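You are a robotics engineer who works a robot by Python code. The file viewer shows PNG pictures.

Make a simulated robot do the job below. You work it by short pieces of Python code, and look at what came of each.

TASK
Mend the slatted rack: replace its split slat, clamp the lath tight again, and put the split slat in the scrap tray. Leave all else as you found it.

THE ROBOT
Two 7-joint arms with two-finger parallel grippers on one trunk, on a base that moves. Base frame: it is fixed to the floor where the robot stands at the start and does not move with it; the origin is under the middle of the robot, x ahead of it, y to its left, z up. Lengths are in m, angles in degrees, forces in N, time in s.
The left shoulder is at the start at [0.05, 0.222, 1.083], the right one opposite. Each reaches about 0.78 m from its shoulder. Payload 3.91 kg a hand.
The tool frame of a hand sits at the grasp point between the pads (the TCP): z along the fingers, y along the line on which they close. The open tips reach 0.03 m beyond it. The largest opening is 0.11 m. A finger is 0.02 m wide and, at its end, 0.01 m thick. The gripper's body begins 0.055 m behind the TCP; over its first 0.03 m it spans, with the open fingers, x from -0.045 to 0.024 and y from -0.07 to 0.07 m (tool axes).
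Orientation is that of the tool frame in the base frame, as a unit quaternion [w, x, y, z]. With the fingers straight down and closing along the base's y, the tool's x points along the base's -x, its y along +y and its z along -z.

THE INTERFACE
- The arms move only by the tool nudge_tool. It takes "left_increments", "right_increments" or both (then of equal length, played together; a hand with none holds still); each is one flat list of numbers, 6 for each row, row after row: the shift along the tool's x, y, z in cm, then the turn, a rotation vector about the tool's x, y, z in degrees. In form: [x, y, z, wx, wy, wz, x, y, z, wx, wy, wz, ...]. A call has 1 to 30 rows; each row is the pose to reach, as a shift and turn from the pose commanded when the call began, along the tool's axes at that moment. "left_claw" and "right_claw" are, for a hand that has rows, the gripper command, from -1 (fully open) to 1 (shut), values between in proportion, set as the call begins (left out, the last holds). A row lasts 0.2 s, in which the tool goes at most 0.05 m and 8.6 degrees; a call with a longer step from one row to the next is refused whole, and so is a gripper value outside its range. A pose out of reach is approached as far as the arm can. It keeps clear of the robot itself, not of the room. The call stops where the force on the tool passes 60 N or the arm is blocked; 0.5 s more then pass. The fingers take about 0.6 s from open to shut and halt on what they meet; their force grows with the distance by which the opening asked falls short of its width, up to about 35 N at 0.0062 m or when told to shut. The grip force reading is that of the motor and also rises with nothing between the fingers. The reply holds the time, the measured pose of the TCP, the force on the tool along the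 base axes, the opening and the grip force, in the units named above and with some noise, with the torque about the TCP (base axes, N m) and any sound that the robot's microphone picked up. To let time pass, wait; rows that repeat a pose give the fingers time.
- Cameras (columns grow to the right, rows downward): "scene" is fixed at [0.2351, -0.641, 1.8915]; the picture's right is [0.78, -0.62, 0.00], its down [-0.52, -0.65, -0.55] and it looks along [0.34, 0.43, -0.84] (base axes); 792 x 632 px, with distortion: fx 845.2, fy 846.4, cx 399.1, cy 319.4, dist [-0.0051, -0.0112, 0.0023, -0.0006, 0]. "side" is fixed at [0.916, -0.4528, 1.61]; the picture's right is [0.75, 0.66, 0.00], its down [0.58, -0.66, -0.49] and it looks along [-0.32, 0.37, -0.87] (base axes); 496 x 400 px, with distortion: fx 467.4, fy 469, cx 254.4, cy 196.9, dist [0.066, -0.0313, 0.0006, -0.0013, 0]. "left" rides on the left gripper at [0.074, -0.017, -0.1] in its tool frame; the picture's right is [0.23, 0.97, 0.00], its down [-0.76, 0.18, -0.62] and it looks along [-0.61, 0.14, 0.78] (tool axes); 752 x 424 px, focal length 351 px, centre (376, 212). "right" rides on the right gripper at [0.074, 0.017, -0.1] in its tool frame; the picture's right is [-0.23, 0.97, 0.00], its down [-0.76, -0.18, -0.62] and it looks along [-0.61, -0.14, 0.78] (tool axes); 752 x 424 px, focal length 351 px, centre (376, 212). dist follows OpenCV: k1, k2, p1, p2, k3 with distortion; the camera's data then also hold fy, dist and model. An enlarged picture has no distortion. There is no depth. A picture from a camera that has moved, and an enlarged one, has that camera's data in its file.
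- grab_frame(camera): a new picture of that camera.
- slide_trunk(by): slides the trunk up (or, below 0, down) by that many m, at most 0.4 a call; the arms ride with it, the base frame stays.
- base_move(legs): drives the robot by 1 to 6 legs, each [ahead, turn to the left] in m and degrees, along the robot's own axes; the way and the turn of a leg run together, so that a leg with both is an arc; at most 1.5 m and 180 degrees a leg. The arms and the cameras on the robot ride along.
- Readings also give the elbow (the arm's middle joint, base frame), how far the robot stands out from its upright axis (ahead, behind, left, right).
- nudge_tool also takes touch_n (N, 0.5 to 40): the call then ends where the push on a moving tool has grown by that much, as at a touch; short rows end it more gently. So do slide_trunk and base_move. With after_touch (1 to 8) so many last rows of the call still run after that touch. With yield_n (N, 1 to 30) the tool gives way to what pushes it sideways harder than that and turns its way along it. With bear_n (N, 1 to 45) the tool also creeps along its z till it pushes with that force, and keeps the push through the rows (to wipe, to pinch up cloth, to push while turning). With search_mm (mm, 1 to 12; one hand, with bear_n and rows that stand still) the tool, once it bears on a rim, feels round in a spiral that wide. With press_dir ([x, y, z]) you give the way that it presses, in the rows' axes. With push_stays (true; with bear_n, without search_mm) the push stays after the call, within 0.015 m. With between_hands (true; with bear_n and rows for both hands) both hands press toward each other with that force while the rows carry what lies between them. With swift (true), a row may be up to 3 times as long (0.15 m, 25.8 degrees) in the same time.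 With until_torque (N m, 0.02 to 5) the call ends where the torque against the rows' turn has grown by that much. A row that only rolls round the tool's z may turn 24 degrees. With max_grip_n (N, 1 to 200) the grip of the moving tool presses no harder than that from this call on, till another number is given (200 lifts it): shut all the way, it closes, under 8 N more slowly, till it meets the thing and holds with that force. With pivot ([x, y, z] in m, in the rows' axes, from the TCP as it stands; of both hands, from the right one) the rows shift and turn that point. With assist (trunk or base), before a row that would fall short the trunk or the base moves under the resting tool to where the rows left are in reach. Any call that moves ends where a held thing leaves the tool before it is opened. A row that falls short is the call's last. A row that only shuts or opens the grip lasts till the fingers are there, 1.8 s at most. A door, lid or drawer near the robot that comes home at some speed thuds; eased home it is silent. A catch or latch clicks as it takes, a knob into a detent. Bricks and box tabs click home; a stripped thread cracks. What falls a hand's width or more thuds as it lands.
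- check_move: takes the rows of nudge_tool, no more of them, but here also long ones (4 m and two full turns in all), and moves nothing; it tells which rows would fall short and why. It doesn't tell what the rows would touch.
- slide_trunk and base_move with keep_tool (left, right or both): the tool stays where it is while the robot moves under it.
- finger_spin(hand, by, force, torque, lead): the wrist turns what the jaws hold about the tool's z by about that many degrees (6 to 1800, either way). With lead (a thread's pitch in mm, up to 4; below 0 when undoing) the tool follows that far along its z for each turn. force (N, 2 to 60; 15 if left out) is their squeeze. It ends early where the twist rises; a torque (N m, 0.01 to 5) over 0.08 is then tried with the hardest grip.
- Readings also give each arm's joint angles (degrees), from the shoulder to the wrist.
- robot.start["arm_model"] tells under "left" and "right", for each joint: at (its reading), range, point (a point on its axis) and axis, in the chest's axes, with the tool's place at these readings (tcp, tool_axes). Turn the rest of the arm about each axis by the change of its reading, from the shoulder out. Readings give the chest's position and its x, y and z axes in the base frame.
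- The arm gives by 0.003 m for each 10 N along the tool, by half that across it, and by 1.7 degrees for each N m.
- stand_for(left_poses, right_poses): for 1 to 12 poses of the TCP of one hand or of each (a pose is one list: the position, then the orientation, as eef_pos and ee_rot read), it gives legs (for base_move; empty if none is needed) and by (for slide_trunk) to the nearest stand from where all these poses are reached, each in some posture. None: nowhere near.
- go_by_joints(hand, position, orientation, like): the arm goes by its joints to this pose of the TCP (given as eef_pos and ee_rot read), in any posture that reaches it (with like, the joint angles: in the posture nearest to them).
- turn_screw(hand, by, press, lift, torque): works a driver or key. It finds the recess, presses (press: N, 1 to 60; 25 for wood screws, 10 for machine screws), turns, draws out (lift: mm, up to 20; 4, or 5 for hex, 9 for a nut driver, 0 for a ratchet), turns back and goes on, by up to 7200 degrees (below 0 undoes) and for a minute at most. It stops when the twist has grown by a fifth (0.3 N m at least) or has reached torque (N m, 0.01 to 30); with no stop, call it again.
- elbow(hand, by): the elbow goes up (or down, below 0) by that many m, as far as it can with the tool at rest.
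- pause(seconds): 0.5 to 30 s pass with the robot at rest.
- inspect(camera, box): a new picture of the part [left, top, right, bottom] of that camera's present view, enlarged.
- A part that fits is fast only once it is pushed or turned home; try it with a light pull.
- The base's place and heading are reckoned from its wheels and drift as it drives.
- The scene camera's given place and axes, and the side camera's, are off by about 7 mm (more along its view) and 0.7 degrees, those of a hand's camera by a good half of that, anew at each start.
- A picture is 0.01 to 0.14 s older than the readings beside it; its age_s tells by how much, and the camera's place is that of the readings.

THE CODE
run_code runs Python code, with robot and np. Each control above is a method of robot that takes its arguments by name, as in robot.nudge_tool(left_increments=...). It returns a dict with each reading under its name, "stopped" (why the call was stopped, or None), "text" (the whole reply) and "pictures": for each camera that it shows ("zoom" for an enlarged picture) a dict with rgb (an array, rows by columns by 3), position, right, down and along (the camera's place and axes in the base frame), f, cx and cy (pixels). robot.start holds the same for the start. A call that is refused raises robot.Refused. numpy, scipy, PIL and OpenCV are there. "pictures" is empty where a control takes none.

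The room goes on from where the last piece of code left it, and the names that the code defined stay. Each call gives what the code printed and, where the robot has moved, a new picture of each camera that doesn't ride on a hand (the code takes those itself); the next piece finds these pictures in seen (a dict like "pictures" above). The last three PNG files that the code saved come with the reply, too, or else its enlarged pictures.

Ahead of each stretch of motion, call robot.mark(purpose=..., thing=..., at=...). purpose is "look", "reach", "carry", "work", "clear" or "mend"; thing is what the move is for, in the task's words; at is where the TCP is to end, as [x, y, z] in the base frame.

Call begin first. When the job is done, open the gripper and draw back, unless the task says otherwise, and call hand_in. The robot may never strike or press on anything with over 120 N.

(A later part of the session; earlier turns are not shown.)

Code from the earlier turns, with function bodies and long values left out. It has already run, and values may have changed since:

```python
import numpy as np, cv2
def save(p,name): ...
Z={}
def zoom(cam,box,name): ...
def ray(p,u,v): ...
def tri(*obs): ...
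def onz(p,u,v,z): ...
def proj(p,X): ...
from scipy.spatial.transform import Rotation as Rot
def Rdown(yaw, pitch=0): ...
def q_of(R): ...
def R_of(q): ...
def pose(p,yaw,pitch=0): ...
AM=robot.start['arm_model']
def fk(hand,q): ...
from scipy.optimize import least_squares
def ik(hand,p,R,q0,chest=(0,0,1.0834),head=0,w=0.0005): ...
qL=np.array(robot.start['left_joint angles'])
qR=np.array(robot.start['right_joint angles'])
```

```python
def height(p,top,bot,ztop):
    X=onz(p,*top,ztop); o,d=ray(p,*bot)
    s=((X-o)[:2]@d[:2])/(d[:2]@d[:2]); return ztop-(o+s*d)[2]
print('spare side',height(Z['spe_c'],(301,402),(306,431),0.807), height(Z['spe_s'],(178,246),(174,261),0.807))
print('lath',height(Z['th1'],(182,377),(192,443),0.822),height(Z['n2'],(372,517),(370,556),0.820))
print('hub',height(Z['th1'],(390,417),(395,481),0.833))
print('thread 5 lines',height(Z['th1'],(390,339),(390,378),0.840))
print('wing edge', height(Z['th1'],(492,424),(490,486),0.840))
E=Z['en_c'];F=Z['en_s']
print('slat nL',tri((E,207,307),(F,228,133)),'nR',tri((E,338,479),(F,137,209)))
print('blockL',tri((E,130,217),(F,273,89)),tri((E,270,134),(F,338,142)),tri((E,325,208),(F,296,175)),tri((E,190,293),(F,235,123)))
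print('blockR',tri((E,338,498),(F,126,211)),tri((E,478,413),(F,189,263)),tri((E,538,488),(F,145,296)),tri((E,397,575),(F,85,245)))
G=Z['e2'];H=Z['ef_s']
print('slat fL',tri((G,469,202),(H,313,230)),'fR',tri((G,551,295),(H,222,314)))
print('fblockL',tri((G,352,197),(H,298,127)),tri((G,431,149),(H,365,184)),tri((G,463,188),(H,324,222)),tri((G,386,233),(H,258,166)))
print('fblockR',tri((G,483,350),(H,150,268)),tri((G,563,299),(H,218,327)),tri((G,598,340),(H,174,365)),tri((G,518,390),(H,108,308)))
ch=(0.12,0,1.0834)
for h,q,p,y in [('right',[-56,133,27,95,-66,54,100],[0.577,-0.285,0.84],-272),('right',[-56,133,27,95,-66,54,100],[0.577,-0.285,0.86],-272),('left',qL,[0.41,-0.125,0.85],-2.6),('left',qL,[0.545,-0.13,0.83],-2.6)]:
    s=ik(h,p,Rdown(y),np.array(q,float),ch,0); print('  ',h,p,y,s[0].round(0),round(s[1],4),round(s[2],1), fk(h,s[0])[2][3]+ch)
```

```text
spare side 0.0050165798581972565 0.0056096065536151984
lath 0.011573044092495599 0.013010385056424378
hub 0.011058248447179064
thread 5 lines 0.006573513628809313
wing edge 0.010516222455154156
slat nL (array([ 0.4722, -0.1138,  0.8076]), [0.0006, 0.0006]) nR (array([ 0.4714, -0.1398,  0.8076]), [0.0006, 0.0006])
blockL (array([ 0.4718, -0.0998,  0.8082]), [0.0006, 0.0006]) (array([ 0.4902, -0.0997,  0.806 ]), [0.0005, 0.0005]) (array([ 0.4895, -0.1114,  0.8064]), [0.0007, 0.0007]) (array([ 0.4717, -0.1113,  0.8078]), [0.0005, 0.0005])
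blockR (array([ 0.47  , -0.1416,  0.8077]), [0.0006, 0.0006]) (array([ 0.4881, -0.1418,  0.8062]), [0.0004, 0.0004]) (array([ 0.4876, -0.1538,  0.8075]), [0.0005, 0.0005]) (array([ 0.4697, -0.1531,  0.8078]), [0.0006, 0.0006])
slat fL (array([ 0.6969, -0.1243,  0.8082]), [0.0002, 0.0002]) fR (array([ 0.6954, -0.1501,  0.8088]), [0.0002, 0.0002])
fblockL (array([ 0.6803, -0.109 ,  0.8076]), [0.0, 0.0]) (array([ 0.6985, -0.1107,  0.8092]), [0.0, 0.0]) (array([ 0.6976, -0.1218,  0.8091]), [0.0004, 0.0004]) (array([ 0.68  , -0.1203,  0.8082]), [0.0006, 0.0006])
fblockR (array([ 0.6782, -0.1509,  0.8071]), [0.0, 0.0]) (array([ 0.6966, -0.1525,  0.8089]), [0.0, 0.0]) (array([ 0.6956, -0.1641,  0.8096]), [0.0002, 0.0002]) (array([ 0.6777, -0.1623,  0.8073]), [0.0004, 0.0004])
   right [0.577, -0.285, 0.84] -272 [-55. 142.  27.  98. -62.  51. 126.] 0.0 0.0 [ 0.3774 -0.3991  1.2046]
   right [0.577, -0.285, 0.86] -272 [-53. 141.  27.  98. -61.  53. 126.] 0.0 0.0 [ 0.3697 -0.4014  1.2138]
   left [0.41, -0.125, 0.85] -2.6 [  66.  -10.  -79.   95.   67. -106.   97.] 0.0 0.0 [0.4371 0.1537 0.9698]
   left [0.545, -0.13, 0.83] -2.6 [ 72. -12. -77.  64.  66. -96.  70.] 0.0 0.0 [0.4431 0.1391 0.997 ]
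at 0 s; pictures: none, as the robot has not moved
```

```python
LOG=[]
def show(r):
    for h in ['left','right']:
        if h+'_eef_pos' in r:
            R=R_of(r[h+'_ee_rot']); M=R.as_matrix()
            yaw=np.degrees(np.arctan2(-M[0,1],M[1,1]))
            print(h[0].upper(),np.array(r[h+'_eef_pos']),'yaw %.1f'%yaw,'z',M[:,2].round(3),'F',r[h+'_ft_force'],'T',r[h+'_torque'],'w',r[h+'_gripper_width'],'g',r[h+'_finger_force'],'q',np.round(r[h+'_joint angles']).astype(int).tolist())
    print('t',r.get('t'),'stopped',r.get('stopped'), {k:v for k,v in r.items() if not k.startswith(('left_e','right_e','left_ft','right_ft','left_torque','right_torque','left_gr','right_gr','left_fi','right_fi','left_j','right_j')) and k not in ('t','stopped','text','pictures','trunk travel left (down, up)','stands out','chest axes','robot x, y, heading')})
robot.mark(purpose='reach',thing='wing nuts of the lath',at=[0.519,0.059,0.951])
r=robot.base_move(legs=[[0.12,0]]); last=r
print(r['text']); show(r)
for c in ['left','right']:
    p=robot.grab_frame(camera=c)['pictures'][c]; save(p,c+'.png'); Z[c+'1']=p
```

```text
t: 1.5
left_eef_pos: [0.5171, 0.0589, 0.9511]
left_ee_rot: [0.0, 0.0, 1.0, 0.0]
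left_ft_force: [0.2, -0.9, -0.4]
left_torque: [-0.02, 0.02, -0.01]
left_gripper_width: 0.11
left_finger_force: 0.1
left_joint angles: [75.5, 20.8, -61.8, 104.6, 81.6, -115.2, 78.5]
left_elbow: [0.4464, 0.3163, 1.0214]
right_eef_pos: [0.4711, -0.3032, 0.9859]
right_ee_rot: [0.0, 0.001, 1.0, -0.001]
right_ft_force: [-0.7, 0.2, -0.1]
right_torque: [0.01, 0.0, -0.02]
right_gripper_width: 0.1099
right_finger_force: 0.1
right_joint angles: [-18.8, 123.2, 23.3, 120.2, -61.9, 75.8, -141.2]
right_elbow: [0.2423, -0.4654, 1.2338]
trunk travel left (down, up): [-0.325, 0.157]
robot x, y, heading: [0.1175, 0.0018, -0.2]
stands out: [0.444, 0.293, 0.376, 0.542]
chest position: [0.1184, 0.0001, 1.0825]
chest axes: [[1.0, -0.0001, -0.0002], [0.0001, 1.0, 0.0], [0.0002, 0.0, 1.0]]
L [0.5171 0.0589 0.9511] yaw -0.0 z [ 0.  0. -1.] F [0.2, -0.9, -0.4] T [-0.02, 0.02, -0.01] w 0.11 g 0.1 q [76, 21, -62, 105, 82, -115, 78]
R [ 0.4711 -0.3032  0.9859] yaw -0.1 z [-0.    -0.002 -1.   ] F [-0.7, 0.2, -0.1] T [0.01, 0.0, -0.02] w 0.1099 g 0.1 q [-19, 123, 23, 120, -62, 76, -141]
t 1.5 stopped None {'chest position': [0.1184, 0.0001, 1.0825]}
at 1 s; pictures: scene, side, left.png, right.png
```

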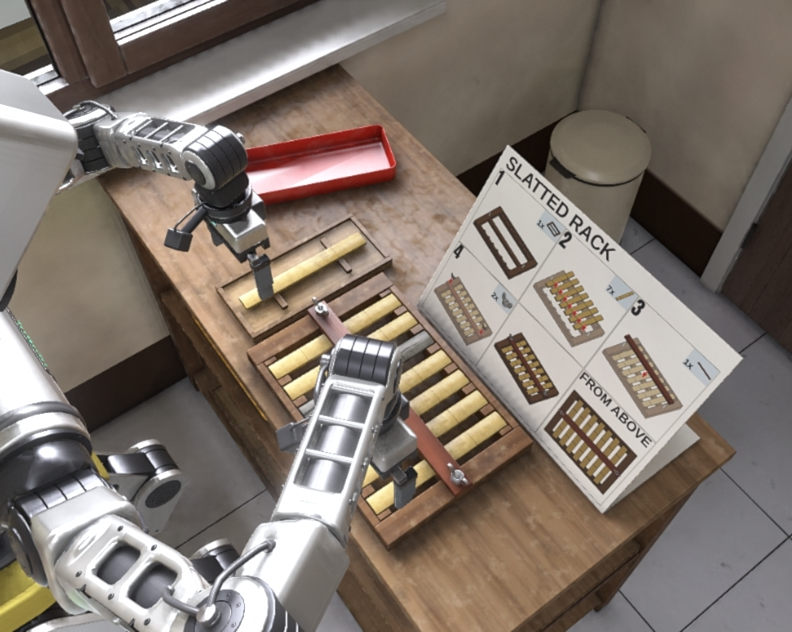

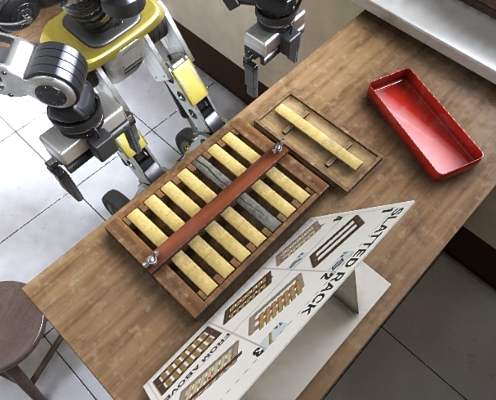

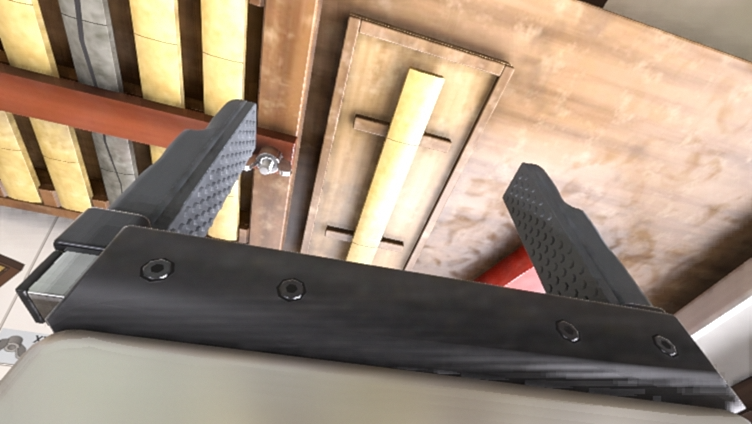

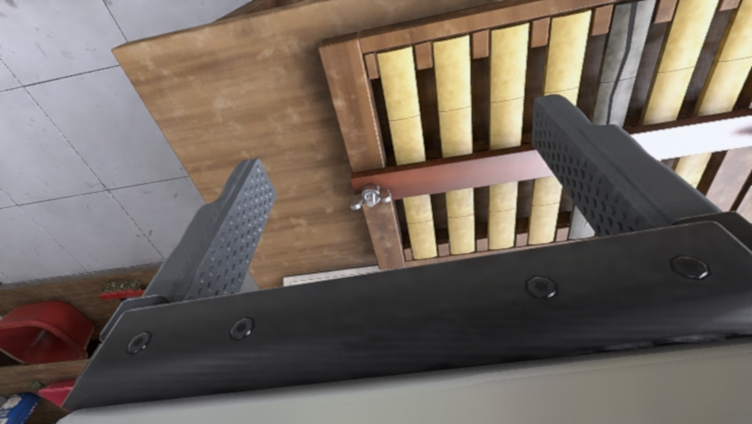

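```python
zoom('left',[215,90,335,190],'hl1')
zoom('right',[320,165,430,230],'hr1')
zoom('left',[480,150,620,240],'hlf')
for n,X in [('hl1',[0.5895,-0.0081,0.8439]),('hr1',[0.575,-0.3406,0.8422])]: print(n,proj(Z[n],X),Z[n]['position'],Z[n]['f'])
```

```text
hl1 [303.099  354.0857] [0.4437 0.0419 1.0509] 1489.4
hr1 [287.4826 250.3955] [ 0.3979 -0.2864  1.0871] 2291.4
at 1 s; pictures: hl1.png, hr1.png, hlf.png
```

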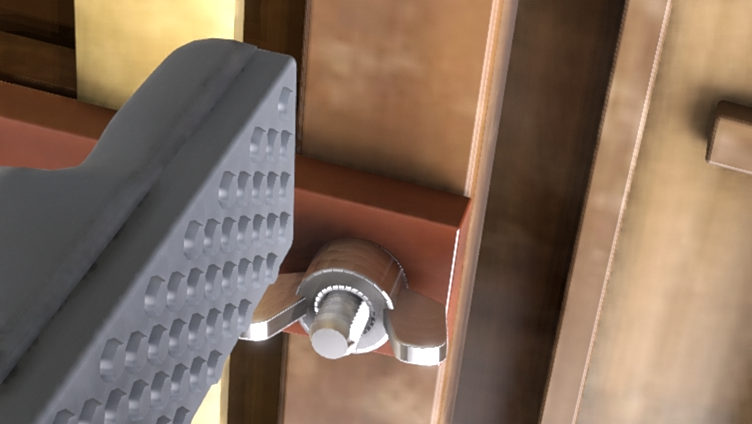

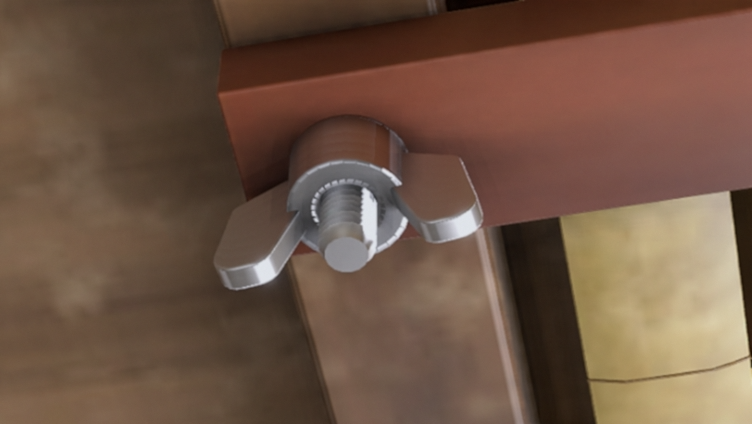

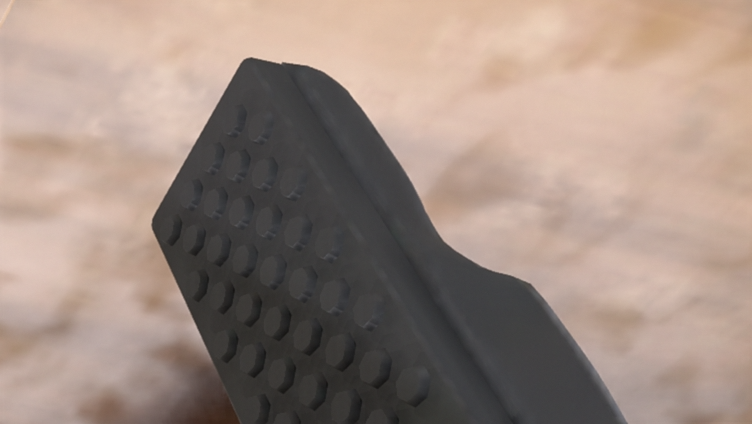

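```python
for c in ['left','right']:
    P=[];A=[]
    for i in range(8):
        rr=robot.grab_frame(camera=c); p=rr['pictures'][c]; P.append(p['position']); A.append(p['along'])
    print(c,np.mean(P,0),np.std(P,0),np.mean(A,0),np.std(A,0))
print(rr.keys(), rr['text'])
zoom('right',[200,145,320,225],'hrf1')
zoom('right',[490,85,610,165],'hrf2')
zoom('side',[232,50,282,105],'fl_s')
```

```text
left [0.4437 0.0419 1.0509] [0. 0. 0.] [ 0.6068  0.1416 -0.7822] [0. 0. 0.]
right [ 0.3979 -0.2864  1.0871] [0. 0. 0.] [ 0.6055 -0.1406 -0.7833] [0. 0. 0.]
dict_keys(['stopped', 'text', 'taken', 'pictures']) taken
at 1 s; pictures: hrf1.png, hrf2.png, fl_s.png
```

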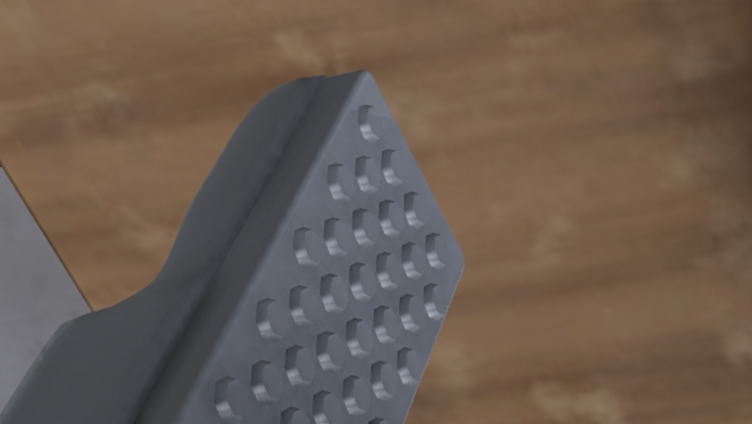

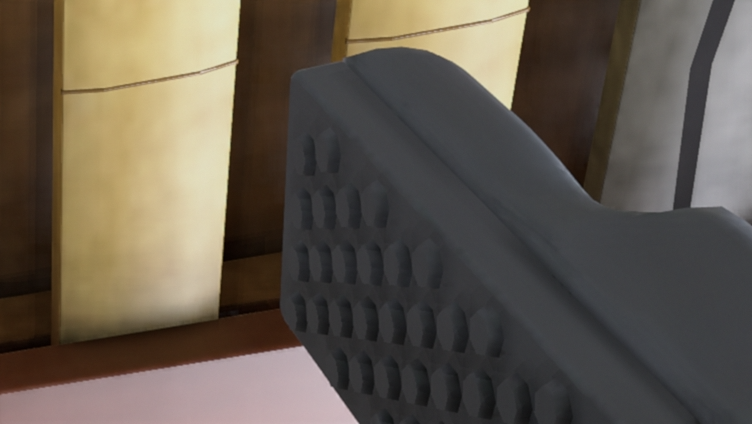

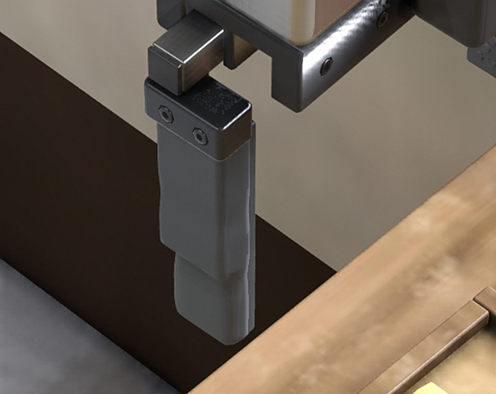

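```python
def nomcam(h):
    s=1 if h=='left' else -1
    al=np.array([-0.6078,0.1420*s,0.7813]); al/=np.linalg.norm(al)
    rt=np.cross(al,[0,0,1.]); rt/=np.linalg.norm(rt)
    if rt[1]<0: rt=-rt
    dn=np.cross(al,rt)
    return np.array([0.0735,-0.017*s,-0.1003]),np.c_[rt,dn,al]
print(nomcam('left'),nomcam('right'))
def camtool(h,d):
    p,M=nomcam(h); return p+d[:3], Rot.from_rotvec(d[3:]).as_matrix()@M
def projc(pc,M,pic,X):
    q=M.T@(np.array(X)-pc); return np.array([pic['cx']+pic['f']*q[0]/q[2],pic['cy']+pic['f']*q[1]/q[2]])
PADS={'left':[('hl1',(0.01,-0.055,0.03),(297,55)),('hl1',(-0.01,-0.055,0.03),(294,245)),('hlf',(0.01,0.055,0.03),(247,57)),('hlf',(-0.01,0.055,0.03),(151,224))],
'right':[('hrf1',(0.01,-0.055,0.03),(368,68)),('hrf1',(-0.01,-0.055,0.03),(465,264)),('hrf2',(0.01,0.055,0.03),(291,71)),('hrf2',(-0.01,0.055,0.03),(280,313))]}
CAL={}
for h in PADS:
    def f(d):
        pc,M=camtool(h,d[:6])
        res=[(projc(pc,M,Z[n],[X[0]*(1+d[6]),X[1],X[2]+d[7]])-np.array(uv))/Z[n]['f']/0.001 for n,X,uv in PADS[h]]
        return np.r_[np.concatenate(res),d[:3]/0.003,d[3:6]/np.radians(0.3),d[6]/0.1,d[7]/0.001]
    print(h,f(np.zeros(8))[:8])
    s=least_squares(f,np.zeros(8),x_scale=0.001); print(s.x[:3],np.degrees(s.x[3:6]),s.x[6:],s.fun[:8]); CAL[h]=s.x[:6]
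def handpic(h,pic,p,R):
    pc,M=camtool(h,CAL[h]); Rm=R.as_matrix(); W=Rm@M
    return dict(position=np.array(p)+Rm@pc,right=W[:,0],down=W[:,1],along=W[:,2],f=pic['f'],cx=pic['cx'],cy=pic['cy'])
CMD={'left':[np.array([0.5172,0.0588,0.951]),Rdown(0)],'right':[np.array([0.4710,-0.3037,0.9864]),Rdown(0)]}
for z in [0.838,0.843,0.848]:
    print(z,onz(handpic('left',Z['hl1'],*CMD['left']),329,343,z),onz(handpic('right',Z['hr1'],*CMD['right']),345,254,z))
```

```text
(array([ 0.0735, -0.017 , -0.1003]), array([[ 0.2275, -0.7608, -0.6078],
       [ 0.9738,  0.1777,  0.142 ],
       [-0.    , -0.6242,  0.7813]])) (array([ 0.0735,  0.017 , -0.1003]), array([[-0.2275, -0.7608, -0.6078],
       [ 0.9738, -0.1777, -0.142 ],
       [ 0.    , -0.6242,  0.7813]]))
left [-40.5664  15.793  -37.9906  15.9605 -47.7946   7.8232 -45.3366  10.4136]
[-0.0038 -0.0051  0.001 ] [ 0.2316 -0.1076 -0.1063] [-0.0351 -0.0001] [ 0.4214  0.6365 -0.5238 -0.4116  0.1382 -0.6978 -0.1816  0.4663]
right [-35.039   19.9741 -31.5904  18.1969 -68.5903  28.8136 -63.2433  26.5605]
[-0.0036 -0.0075  0.0024] [ 0.1145 -0.0014  0.0929] [-0.0375 -0.0003] [-0.3897  0.3254  0.4511 -0.4316 -0.013  -0.1004 -0.1141  0.2218]
0.838 [ 0.5953 -0.0111  0.838 ] [ 0.5827 -0.3426  0.838 ]
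0.843 [ 0.5918 -0.01    0.843 ] [ 0.579  -0.3416  0.843 ]
0.848 [ 0.5884 -0.0089  0.848 ] [ 0.5753 -0.3406  0.848 ]
at 1 s; pictures: none, as the robot has not moved
```

```python
YAW={'left':0.0,'right':0.0}
def claw(w): return float(np.clip(1-2*w/0.11,-1,1))
def rows_from(h,poses):
    p0,R0=CMD[h]; out=[]; prev=np.zeros(3)
    for p,R in poses:
        d=R0.inv().apply(np.array(p)-p0)*100
        rv=(R0.inv()*R).as_rotvec()
        a=np.linalg.norm(rv)
        if a>1e-6:
            alt=rv*(a-2*np.pi)/a
            if np.linalg.norm(alt-prev)<np.linalg.norm(rv-prev): rv=alt
        prev=rv
        out+= [round(float(x),4) for x in np.r_[d,np.degrees(rv)]]
    return out
def ease(n,a=0.25):
    t=np.arange(1,n+1)/n
    v=1/(1-a)
    return np.where(t<a,v*t*t/(2*a),np.where(t>1-a,1-v*(1-t)**2/(2*a),v*(t-a/2)))
def line(h,p1,yaw1,n,a=0.25):
    p0=CMD[h][0]; y0=YAW[h]
    return [(p0+(np.array(p1)-p0)*s,y0+(yaw1-y0)*s) for s in ease(n,a)]
def go(paths,claws={},check=False,quiet=False,**kw):
    global last
    args={}
    for h,ps in paths.items():
        args[h+'_increments']=rows_from(h,[(q[0],Rdown(*q[1:])) for q in ps])
    if check:
        r=robot.check_move(**args); print(r['text']); return r
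    for h,w in claws.items(): args[h+'_claw']=claw(w)
    r=robot.nudge_tool(**args,**kw); last=r; LOG.append(r)
    for h,ps in paths.items():
        if r['stopped'] is None:
            CMD[h]=[np.array(ps[-1][0],float),Rdown(*ps[-1][1:])]; YAW[h]=ps[-1][1]
        else:
            print('STOPPED; resync',h)
            R=R_of(r[h+'_ee_rot']); M=R.as_matrix(); y=np.degrees(np.arctan2(-M[0,1],M[1,1]))
            mid=(YAW[h]+ps[-1][1])/2; y+=360*round((mid-y)/360)
            CMD[h]=[np.array(r[h+'_eef_pos']),R]; YAW[h]=y
    if not quiet: show(r)
    return r
N={'left':np.array([0.590,-0.009]),'right':np.array([0.576,-0.341])}
PL=line('left',[*N['left'],0.895],3,27); PR=line('right',[*N['right'],0.895],-177,27,0.18)
print(np.abs(np.diff([q[1] for q in PR])).max())
go({'left':PL,'right':PR},check=True)
seqL=[(np.r_[N['left'],0.895],3),(np.r_[N['left'],0.856],3),(np.r_[N['left'],0.856],78),(np.r_[N['left'],0.856],-12),(np.r_[N['left'],0.856],-102),(np.r_[N['left'],0.856],-12),(np.r_[N['left'],0.856],78)]
seqR=[(np.r_[N['right'],0.895],-90),(np.r_[N['right'],0.856],-177),(np.r_[N['right'],0.856],-102),(np.r_[N['right'],0.856],-192),(np.r_[N['right'],0.856],-282),(np.r_[N['right'],0.856],-192),(np.r_[N['right'],0.856],-102)]
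try: go({'left':seqL,'right':seqR},check=True)
except Exception as e: print(e)
```

```text
7.994579945799472
every row is in reach
every row is in reach
at 1 s; pictures: scene, side
```

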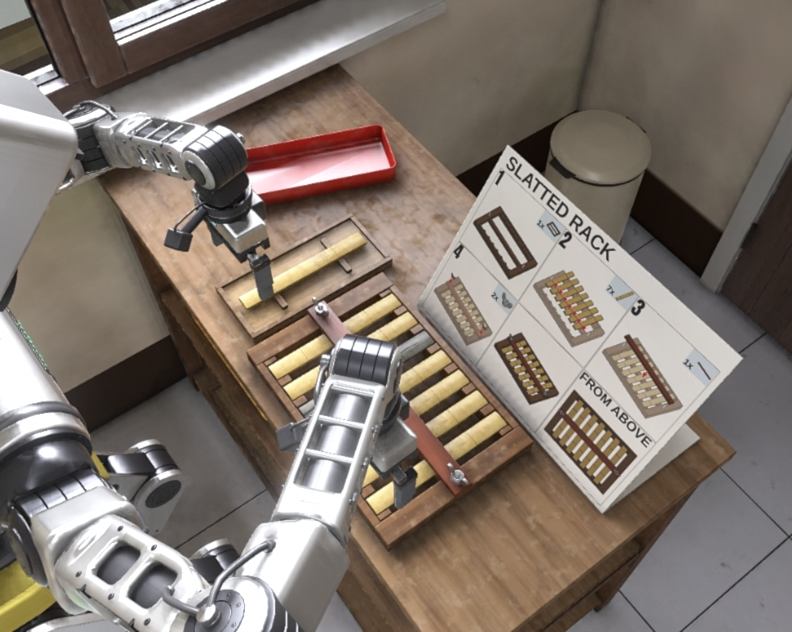

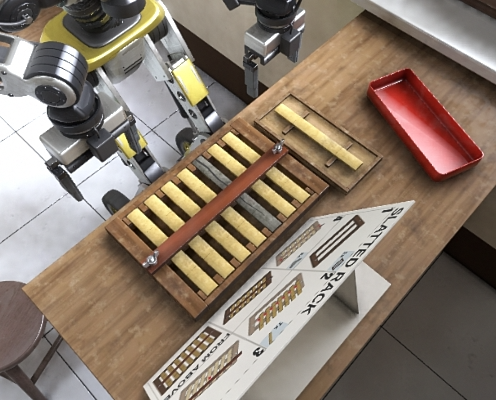

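```python
robot.mark(purpose='reach',thing='wing nuts of the lath',at=[0.590,-0.009,0.887])
PL=line('left',[*N['left'],0.887],3,27); PR=line('right',[*N['right'],0.887],-177,27,0.18)
r=go({'left':PL,'right':PR},{'left':0.054,'right':0.054})
def hz(h,name,box=None):
    if box is None: box=[260,70,500,205] if h=='left' else [250,70,490,205]
    p=zoom(h,box,name); p['cmd']=(CMD[h][0].copy(),CMD[h][1]); p['h']=h; p['meas']=(np.array(last[h+'_eef_pos']),R_of(last[h+'_ee_rot'])); p['q']=last[h+'_joint angles']; return p
hz('left','hl2');hz('right','hr2')
def fkw(h,r):
    t,M,_=fk(h,r[h+'_joint angles']); return t+np.array(r['chest position'])
print(fkw('left',r),fkw('right',r))
```

```text
L [ 0.5908 -0.0086  0.8866] yaw 3.0 z [ 0.    -0.004 -1.   ] F [-0.2, 0.1, -0.4] T [-0.02, -0.03, -0.02] w 0.0541 g 0.1 q [83, 9, -82, 78, 82, -95, 71]
R [ 0.5761 -0.3397  0.887 ] yaw -176.8 z [-0.004 -0.    -1.   ] F [-0.4, 0.1, -0.4] T [0.04, 0.01, 0.01] w 0.0537 g 0.0 q [-46, 136, 21, 95, -57, 57, 20]
t 7.3 stopped None {"left joints allow a turn about the tool's z of": [240.0, -100.0], "right joints allow a turn about the tool's z of": [160.0, -200.0], 'chest position': [0.1188, 0.0001, 1.083]}
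[ 0.5909 -0.009   0.8857] [ 0.576  -0.3415  0.8851]
at 7 s; pictures: scene, side, hl2.png, hr2.png
```

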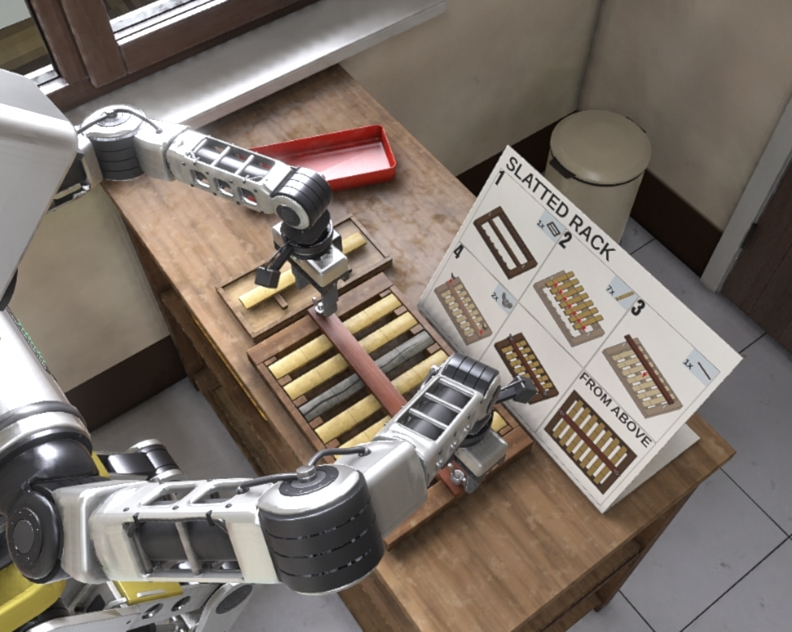

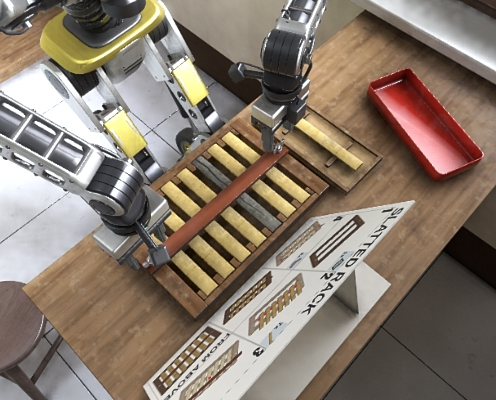

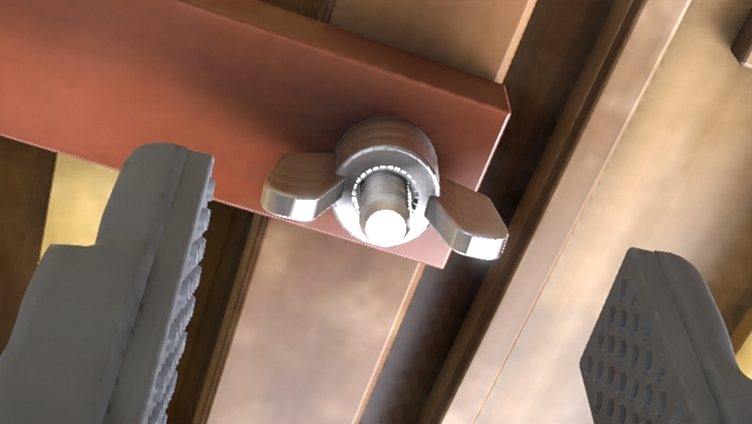

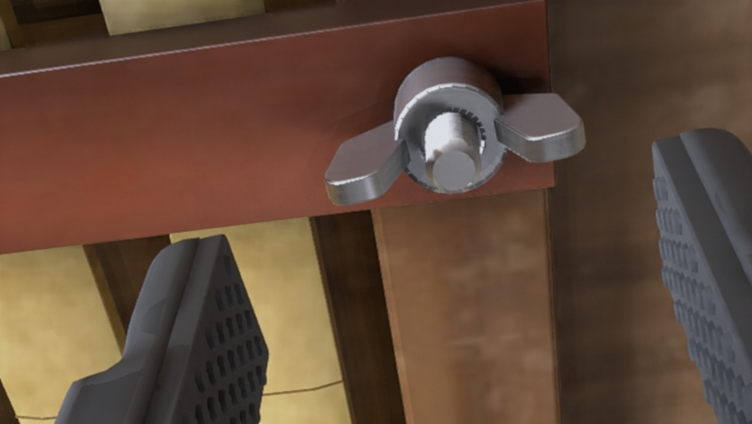

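```python
Z['hl1']['cmd']=(np.array([0.5172,0.0588,0.951]),Rdown(0)); Z['hl1']['h']='left'
Z['hr1']['cmd']=(np.array([0.4710,-0.3037,0.9864]),Rdown(0)); Z['hr1']['h']='right'
def HP(n): return handpic(Z[n]['h'],Z[n],*Z[n]['cmd'])
for h,n,pts in [('left','hl2',[((0.01,-0.027,0.03),(213,155)),((0.01,0.027,0.03),(629,247)),((-0.01,0.027,0.03),(579,364))]),('right','hr2',[((0.01,-0.027,0.03),(225,234)),((-0.01,-0.027,0.03),(269,355)),((0.01,0.027,0.03),(652,143))])]:
    pc,M=camtool(h,CAL[h])
    for X,uv in pts: print(h,projc(pc,M,Z[n],[X[0]*0.964,X[1],X[2]]),uv)
print(tri((HP('hl1'),329,343),(HP('hl2'),385,228)))
print(tri((HP('hr1'),345,254),(HP('hr2'),454,171)))
for z in [0.841,0.843,0.845]:
    print(z,onz(HP('hl2'),385,228,z),onz(HP('hr2'),454,171,z))
for n,a,b in [('hl2',(291,206),(486,248)),('hr2',(352,193),(556,146))]:
    A=onz(HP(n),*a,0.842);B=onz(HP(n),*b,0.842); d=B-A; print(A,B,(A+B)/2,np.degrees(np.arctan(-d[0]/d[1])))
for n,a,b in [('hl2',(261,200),(509,240)),('hr2',(325,183),(585,135))]:
    A=onz(HP(n),*a,0.838);B=onz(HP(n),*b,0.838); d=B-A; print('span',np.linalg.norm(d),(A+B)/2)
print('lath corner',tri((HP('hl1'),459,230),(HP('hl2'),511,114)), tri((HP('hr1'),219,95),(HP('hr2'),555,186)))
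```

```text
left [219.3113 154.8956] (213, 155)
left [627.4603 244.8768] (629, 247)
left [576.4495 363.1418] (579, 364)
right [227.801  231.3907] (225, 234)
right [272.2275 352.8921] (269, 355)
right [650.02   140.0488] (652, 143)
(array([ 0.5944, -0.0109,  0.8392]), [0.0, 0.0])
(array([ 0.5802, -0.3425,  0.8413]), [0.0005, 0.0005])
0.841 [ 0.5935 -0.0112  0.841 ] [ 0.5799 -0.343   0.841 ]
0.843 [ 0.5925 -0.0115  0.843 ] [ 0.5808 -0.343   0.843 ]
0.845 [ 0.5915 -0.0118  0.845 ] [ 0.5817 -0.3431  0.845 ]
[ 0.5935 -0.0253  0.842 ] [0.5919 0.0038 0.842 ] [ 0.5927 -0.0107  0.842 ] 3.0306667751692156
[ 0.5796 -0.3284  0.842 ] [ 0.5815 -0.3572  0.842 ] [ 0.5806 -0.3428  0.842 ] 3.7229027078697774
span 0.037419746211189917 [ 0.5937 -0.0109  0.838 ]
span 0.03723423097723332 [ 0.5803 -0.343   0.838 ]
lath corner (array([0.58  , 0.0056, 0.819 ]), [0.0001, 0.0001]) (array([ 0.5651, -0.3572,  0.8203]), [0.0008, 0.0008])
at 7 s; pictures: none, as the robot has not moved
```

```python
N={'left':np.array([0.5937,-0.0109]),'right':np.array([0.5801,-0.3428])}
robot.mark(purpose='reach',thing='wing nuts of the lath',at=[0.5937,-0.0109,0.855])
def arc(h,p1,yaw1,n):
    p0=CMD[h][0]; y0=YAW[h]; out=[]
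    for i,s in enumerate(ease(n,0.35)):
        u=min(1,s*2); p=p0+(np.array(p1)-p0)*np.array([u,u,s]); out.append((p,y0+(yaw1-y0)*u))
    return out
r=go({'left':arc('left',[*N['left'],0.855],3,6),'right':arc('right',[*N['right'],0.855],-176.5,6)},{'left':0.048,'right':0.048})
hz('left','hl3',[280,110,480,223]);hz('right','hr3',[275,100,475,213])
for z in [0.839,0.841,0.843]:
    print(z,proj(HP('hl3'),[*N['left'],z]),proj(HP('hr3'),[*N['right'],z]))
```

```text
L [ 0.5944 -0.0096  0.855 ] yaw 3.0 z [ 0.    -0.004 -1.   ] F [0.4, -0.6, 0.2] T [0.02, -0.01, 0.0] w 0.048 g 0.0 q [80, 9, -83, 76, 79, -92, 70]
R [ 0.5786 -0.3427  0.854 ] yaw -176.3 z [-0.004 -0.    -1.   ] F [-1.0, -0.4, 0.1] T [-0.01, 0.0, 0.01] w 0.0477 g 0.0 q [-52, 137, 22, 93, -58, 53, 19]
t 8.8 stopped None {"left joints allow a turn about the tool's z of": [240.0, -100.0], "right joints allow a turn about the tool's z of": [160.0, -190.0], 'chest position': [0.1188, 0.0001, 1.083]}
0.839 [420.1189 235.4349] [448.8663 258.5299]
0.841 [420.7219 246.0107] [449.6496 269.1534]
0.843 [421.3391 256.8359] [450.4518 280.033 ]
at 9 s; pictures: scene, side, hl3.png, hr3.png
```

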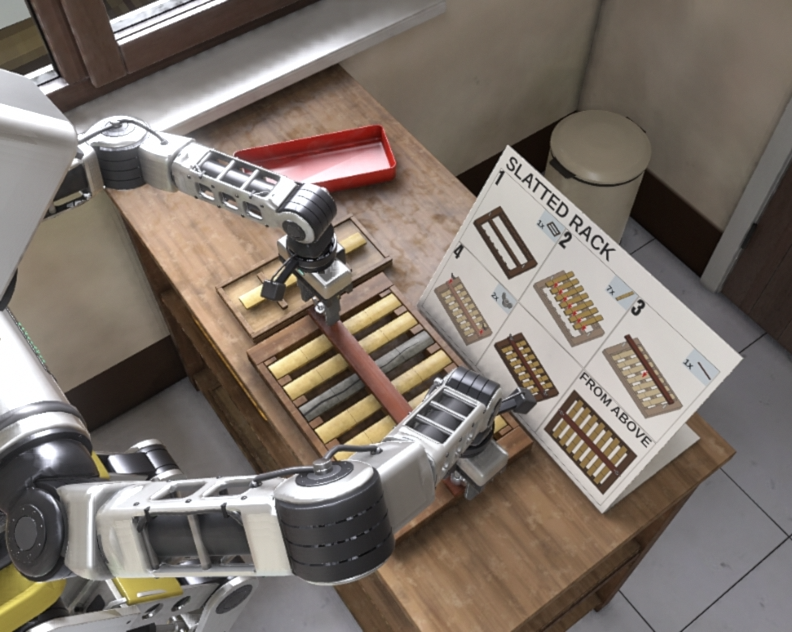

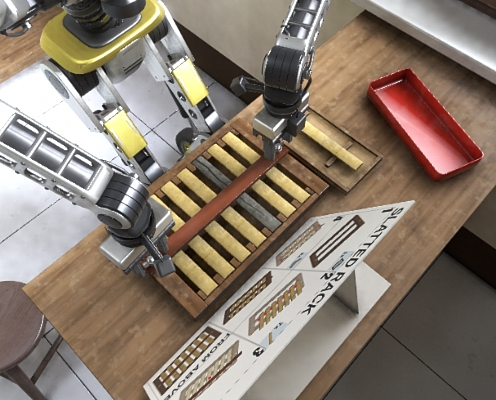

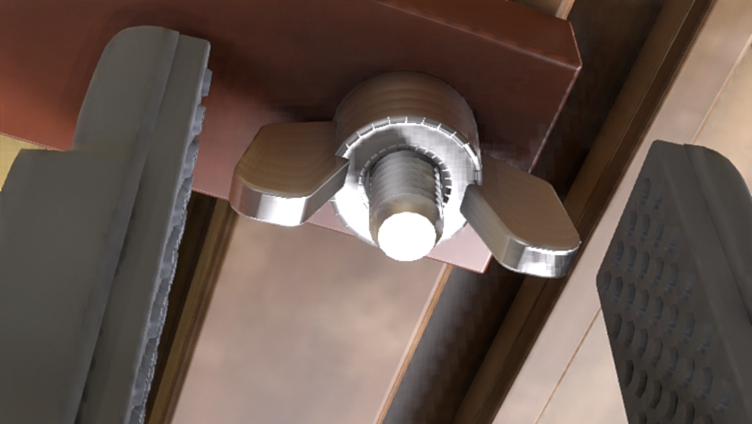

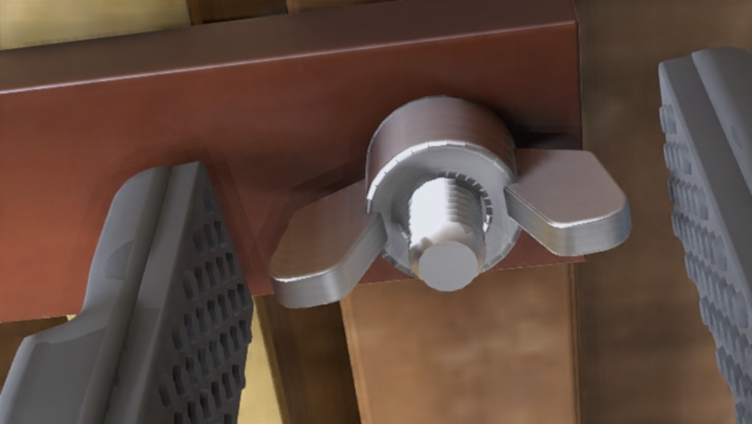

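```python
N['left']=np.array([0.5937,-0.0122])
robot.mark(purpose='work',thing='wing nuts of the lath',at=[0.5937,-0.0122,0.855])
r=go({'left':[(np.r_[N['left'],0.855],3)]*5,'right':[(np.r_[N['right'],0.855],-176.5)]*5},{'left':0.0,'right':0.0},max_grip_n=34)
print(r['text'])
hz('left','hl4',[280,110,480,223]);hz('right','hr4',[275,100,475,213])
```

```text
L [ 0.5954 -0.01    0.8548] yaw 3.0 z [ 0.    -0.004 -1.   ] F [0.3, 0.2, 3.2] T [0.04, -0.04, 0.0] w 0.0359 g 35.0 q [80, 8, -83, 76, 79, -92, 70]
R [ 0.5786 -0.3424  0.854 ] yaw -176.3 z [-0.004 -0.    -1.   ] F [0.5, -0.3, -0.1] T [0.02, 0.0, 0.01] w 0.0361 g 35.7 q [-52, 137, 22, 93, -58, 53, 19]
t 9.9 stopped None {'left_mean force': [0.05, 0.4, 2.43], 'right_mean force': [-0.04, 0.03, -0.11], "left joints allow a turn about the tool's z of": [240.0, -100.0], "right joints allow a turn about the tool's z of": [160.0, -190.0], 'chest position': [0.1187, 0.0002, 1.083]}
t: 9.9
left_eef_pos: [0.5954, -0.01, 0.8548]
left_ee_rot: [0.0, -0.026, 1.0, -0.002]
left_ft_force: [0.3, 0.2, 3.2]
left_mean force: [0.05, 0.4, 2.43]
left_torque: [0.04, -0.04, 0.0]
left_gripper_width: 0.0359
left_finger_force: 35.0
left_joint angles: [80.1, 8.5, -83.2, 76.1, 79.1, -92.5, 69.7]
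left_elbow: [0.4653, 0.2468, 1.0351]
right_eef_pos: [0.5786, -0.3424, 0.854]
right_ee_rot: [0.0, 0.999, 0.032, -0.002]
right_ft_force: [0.5, -0.3, -0.1]
right_mean force: [-0.04, 0.03, -0.11]
right_torque: [0.02, 0.0, 0.01]
right_gripper_width: 0.0361
right_finger_force: 35.7
right_joint angles: [-51.6, 137.3, 21.6, 93.3, -58.0, 53.4, 19.0]
right_elbow: [0.3561, -0.4179, 1.2074]
left joints allow a turn about the tool's z of: [240.0, -100.0]
right joints allow a turn about the tool's z of: [160.0, -190.0]
trunk travel left (down, up): [-0.325, 0.157]
robot x, y, heading: [0.1224, 0.0014, -0.2]
stands out: [0.563, 0.293, 0.309, 0.49]
chest position: [0.1187, 0.0002, 1.083]
chest axes: [[1.0, -0.0001, 0.0001], [0.0001, 1.0, 0.0], [-0.0001, 0.0, 1.0]]
at 10 s; pictures: scene, side, hl4.png, hr4.png
```

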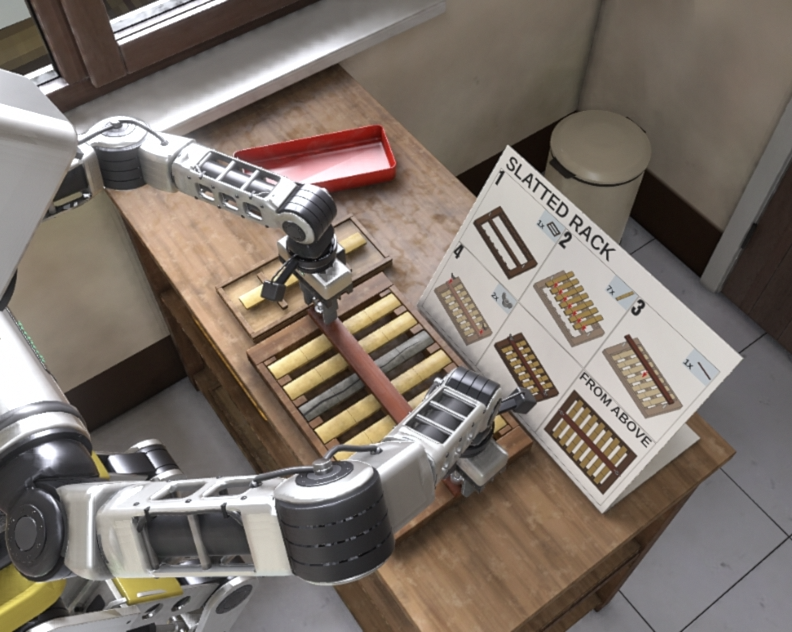

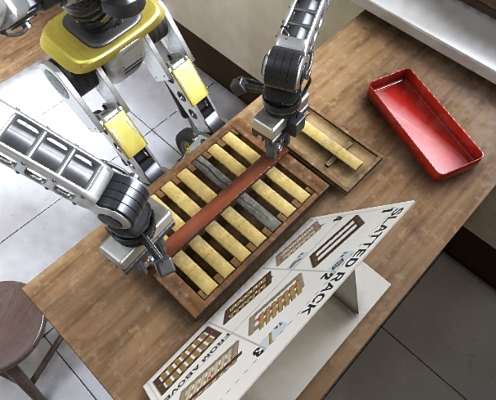

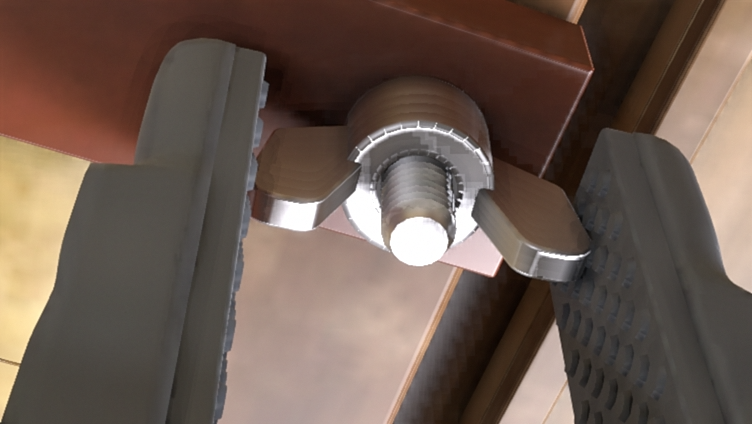

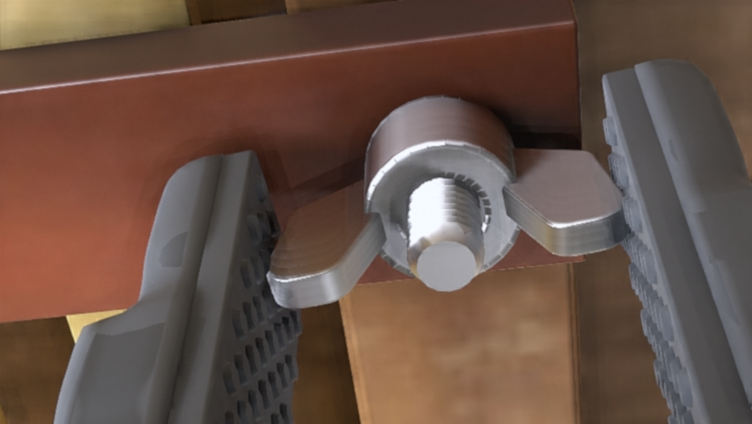

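```python
robot.mark(purpose='work',thing='wing nuts of the lath',at=[0.5937,-0.0122,0.855])
r=go({'left':line('left',[*N['left'],0.8555],78,12,0.3),'right':line('right',[*N['right'],0.8553],-101.5,12,0.3)},max_grip_n=200,until_torque=1.6)
hz('left','hl5',[280,110,480,223]);hz('right','hr5',[275,100,475,213])
```

```text
L [ 0.5956 -0.0102  0.855 ] yaw 77.9 z [ 0.002  0.004 -1.   ] F [-2.3, 4.6, 1.9] T [-0.01, -0.11, -0.03] w 0.0359 g 35.0 q [77, 8, -78, 76, 74, -96, 144]
R [ 0.5806 -0.3431  0.8539] yaw -101.5 z [ 0.  0. -1.] F [1.0, -1.4, 0.1] T [-0.03, 0.04, -0.07] w 0.0361 g 34.8 q [-56, 131, 32, 93, -67, 60, -52]
t 12.6 stopped None {"left joints allow a turn about the tool's z of": [310.0, -30.0], "right joints allow a turn about the tool's z of": [230.0, -120.0], 'chest position': [0.1186, 0.0004, 1.0824]}
at 13 s; pictures: scene, side, hl5.png, hr5.png
```

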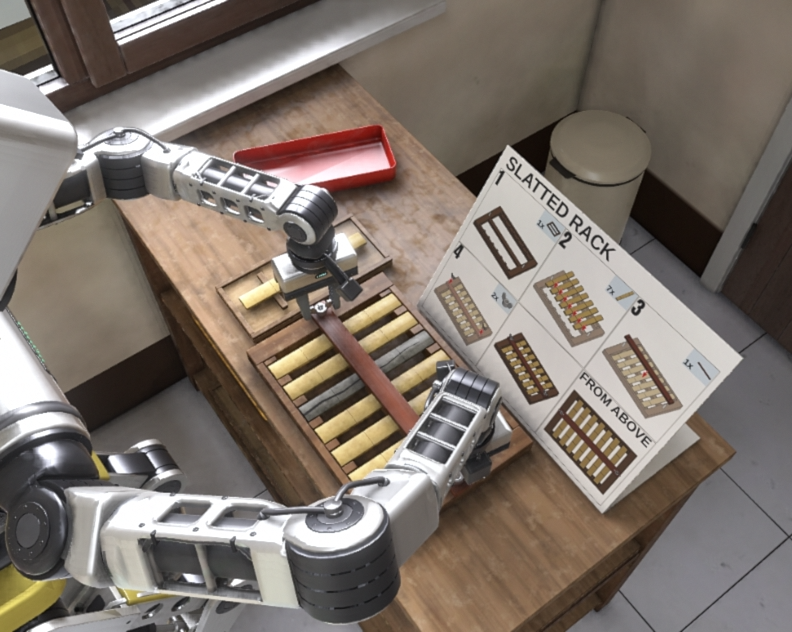

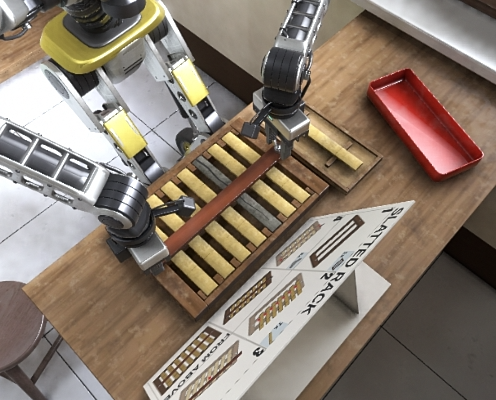

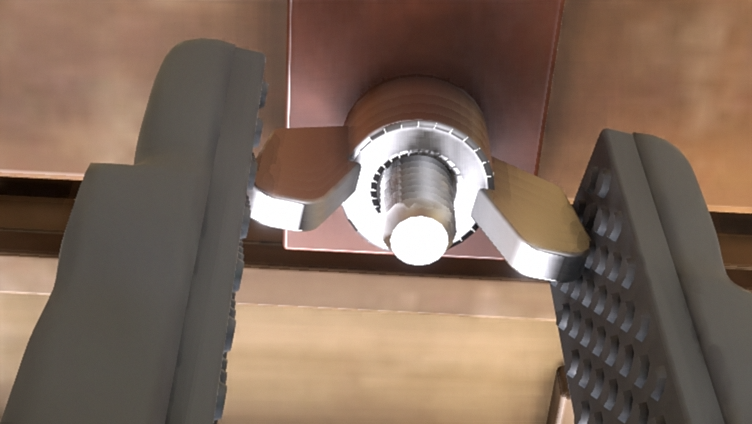

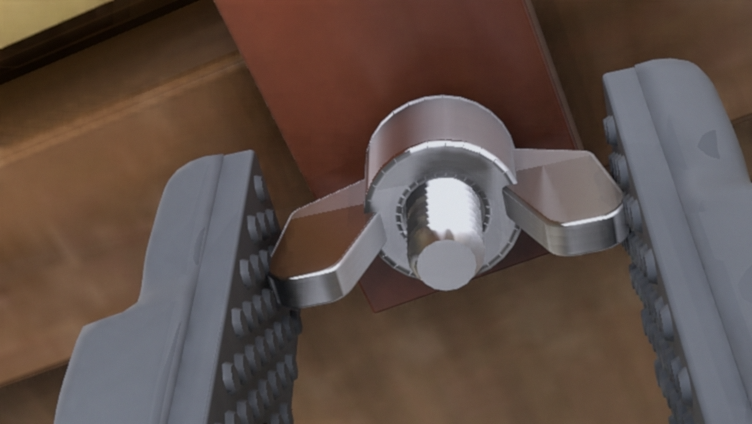

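```python
PITCH=0.00125
TURN={'left':75.0,'right':75.0}
def roll(h,dyaw,dz=0,n=10,dxy=(0,0)):
    p0=CMD[h][0].copy(); y0=YAW[h]
    p1=p0+np.r_[dxy,0]
    return [(p0,y0)]+[(p0+np.r_[np.array(dxy)*s,dz*s],y0+dyaw*s) for s in ease(n,0.2)]
def brief(r,hs=('left','right')):
    print('t',r['t'],r['stopped'],*[ '| %s z%.4f F%s Tz%.2f w%.4f'%(h[0],r[h+'_eef_pos'][2],r[h+'_ft_force'],r[h+'_torque'][2],r[h+'_gripper_width']) for h in hs], r.get('sound',''))
try:
    go({'left':roll('left',-180,dxy=(-0.0003,0.0005)),'right':roll('right',-180)},check=True)
    r=go({'left':roll('left',-180,dxy=(-0.0003,0.0005)),'right':roll('right',-180)},{'left':0.047,'right':0.047})
    hz('left','hl6',[280,110,480,223]);hz('right','hr6',[275,100,475,213])
except robot.Refused as e: print('refused',e)
```

```text
every row is in reach
L [ 0.5935 -0.0125  0.855 ] yaw -102.2 z [-0.002 -0.001 -1.   ] F [0.1, -1.0, -0.2] T [-0.01, -0.02, -0.01] w 0.0471 g 0.0 q [82, 8, -86, 76, 82, -91, -35]
R [ 0.577  -0.3428  0.8539] yaw 78.2 z [ 0.001 -0.002 -1.   ] F [-0.2, -0.6, -0.1] T [0.0, 0.0, -0.01] w 0.047 g 0.0 q [-51, 137, 21, 94, -58, 53, 124]
t 15.8 stopped None {"left joints allow a turn about the tool's z of": [130.0, -210.0], "right joints allow a turn about the tool's z of": [50.0, -300.0], 'chest position': [0.1188, 0.0002, 1.083]}
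at 16 s; pictures: scene, side, hl6.png, hr6.png
```

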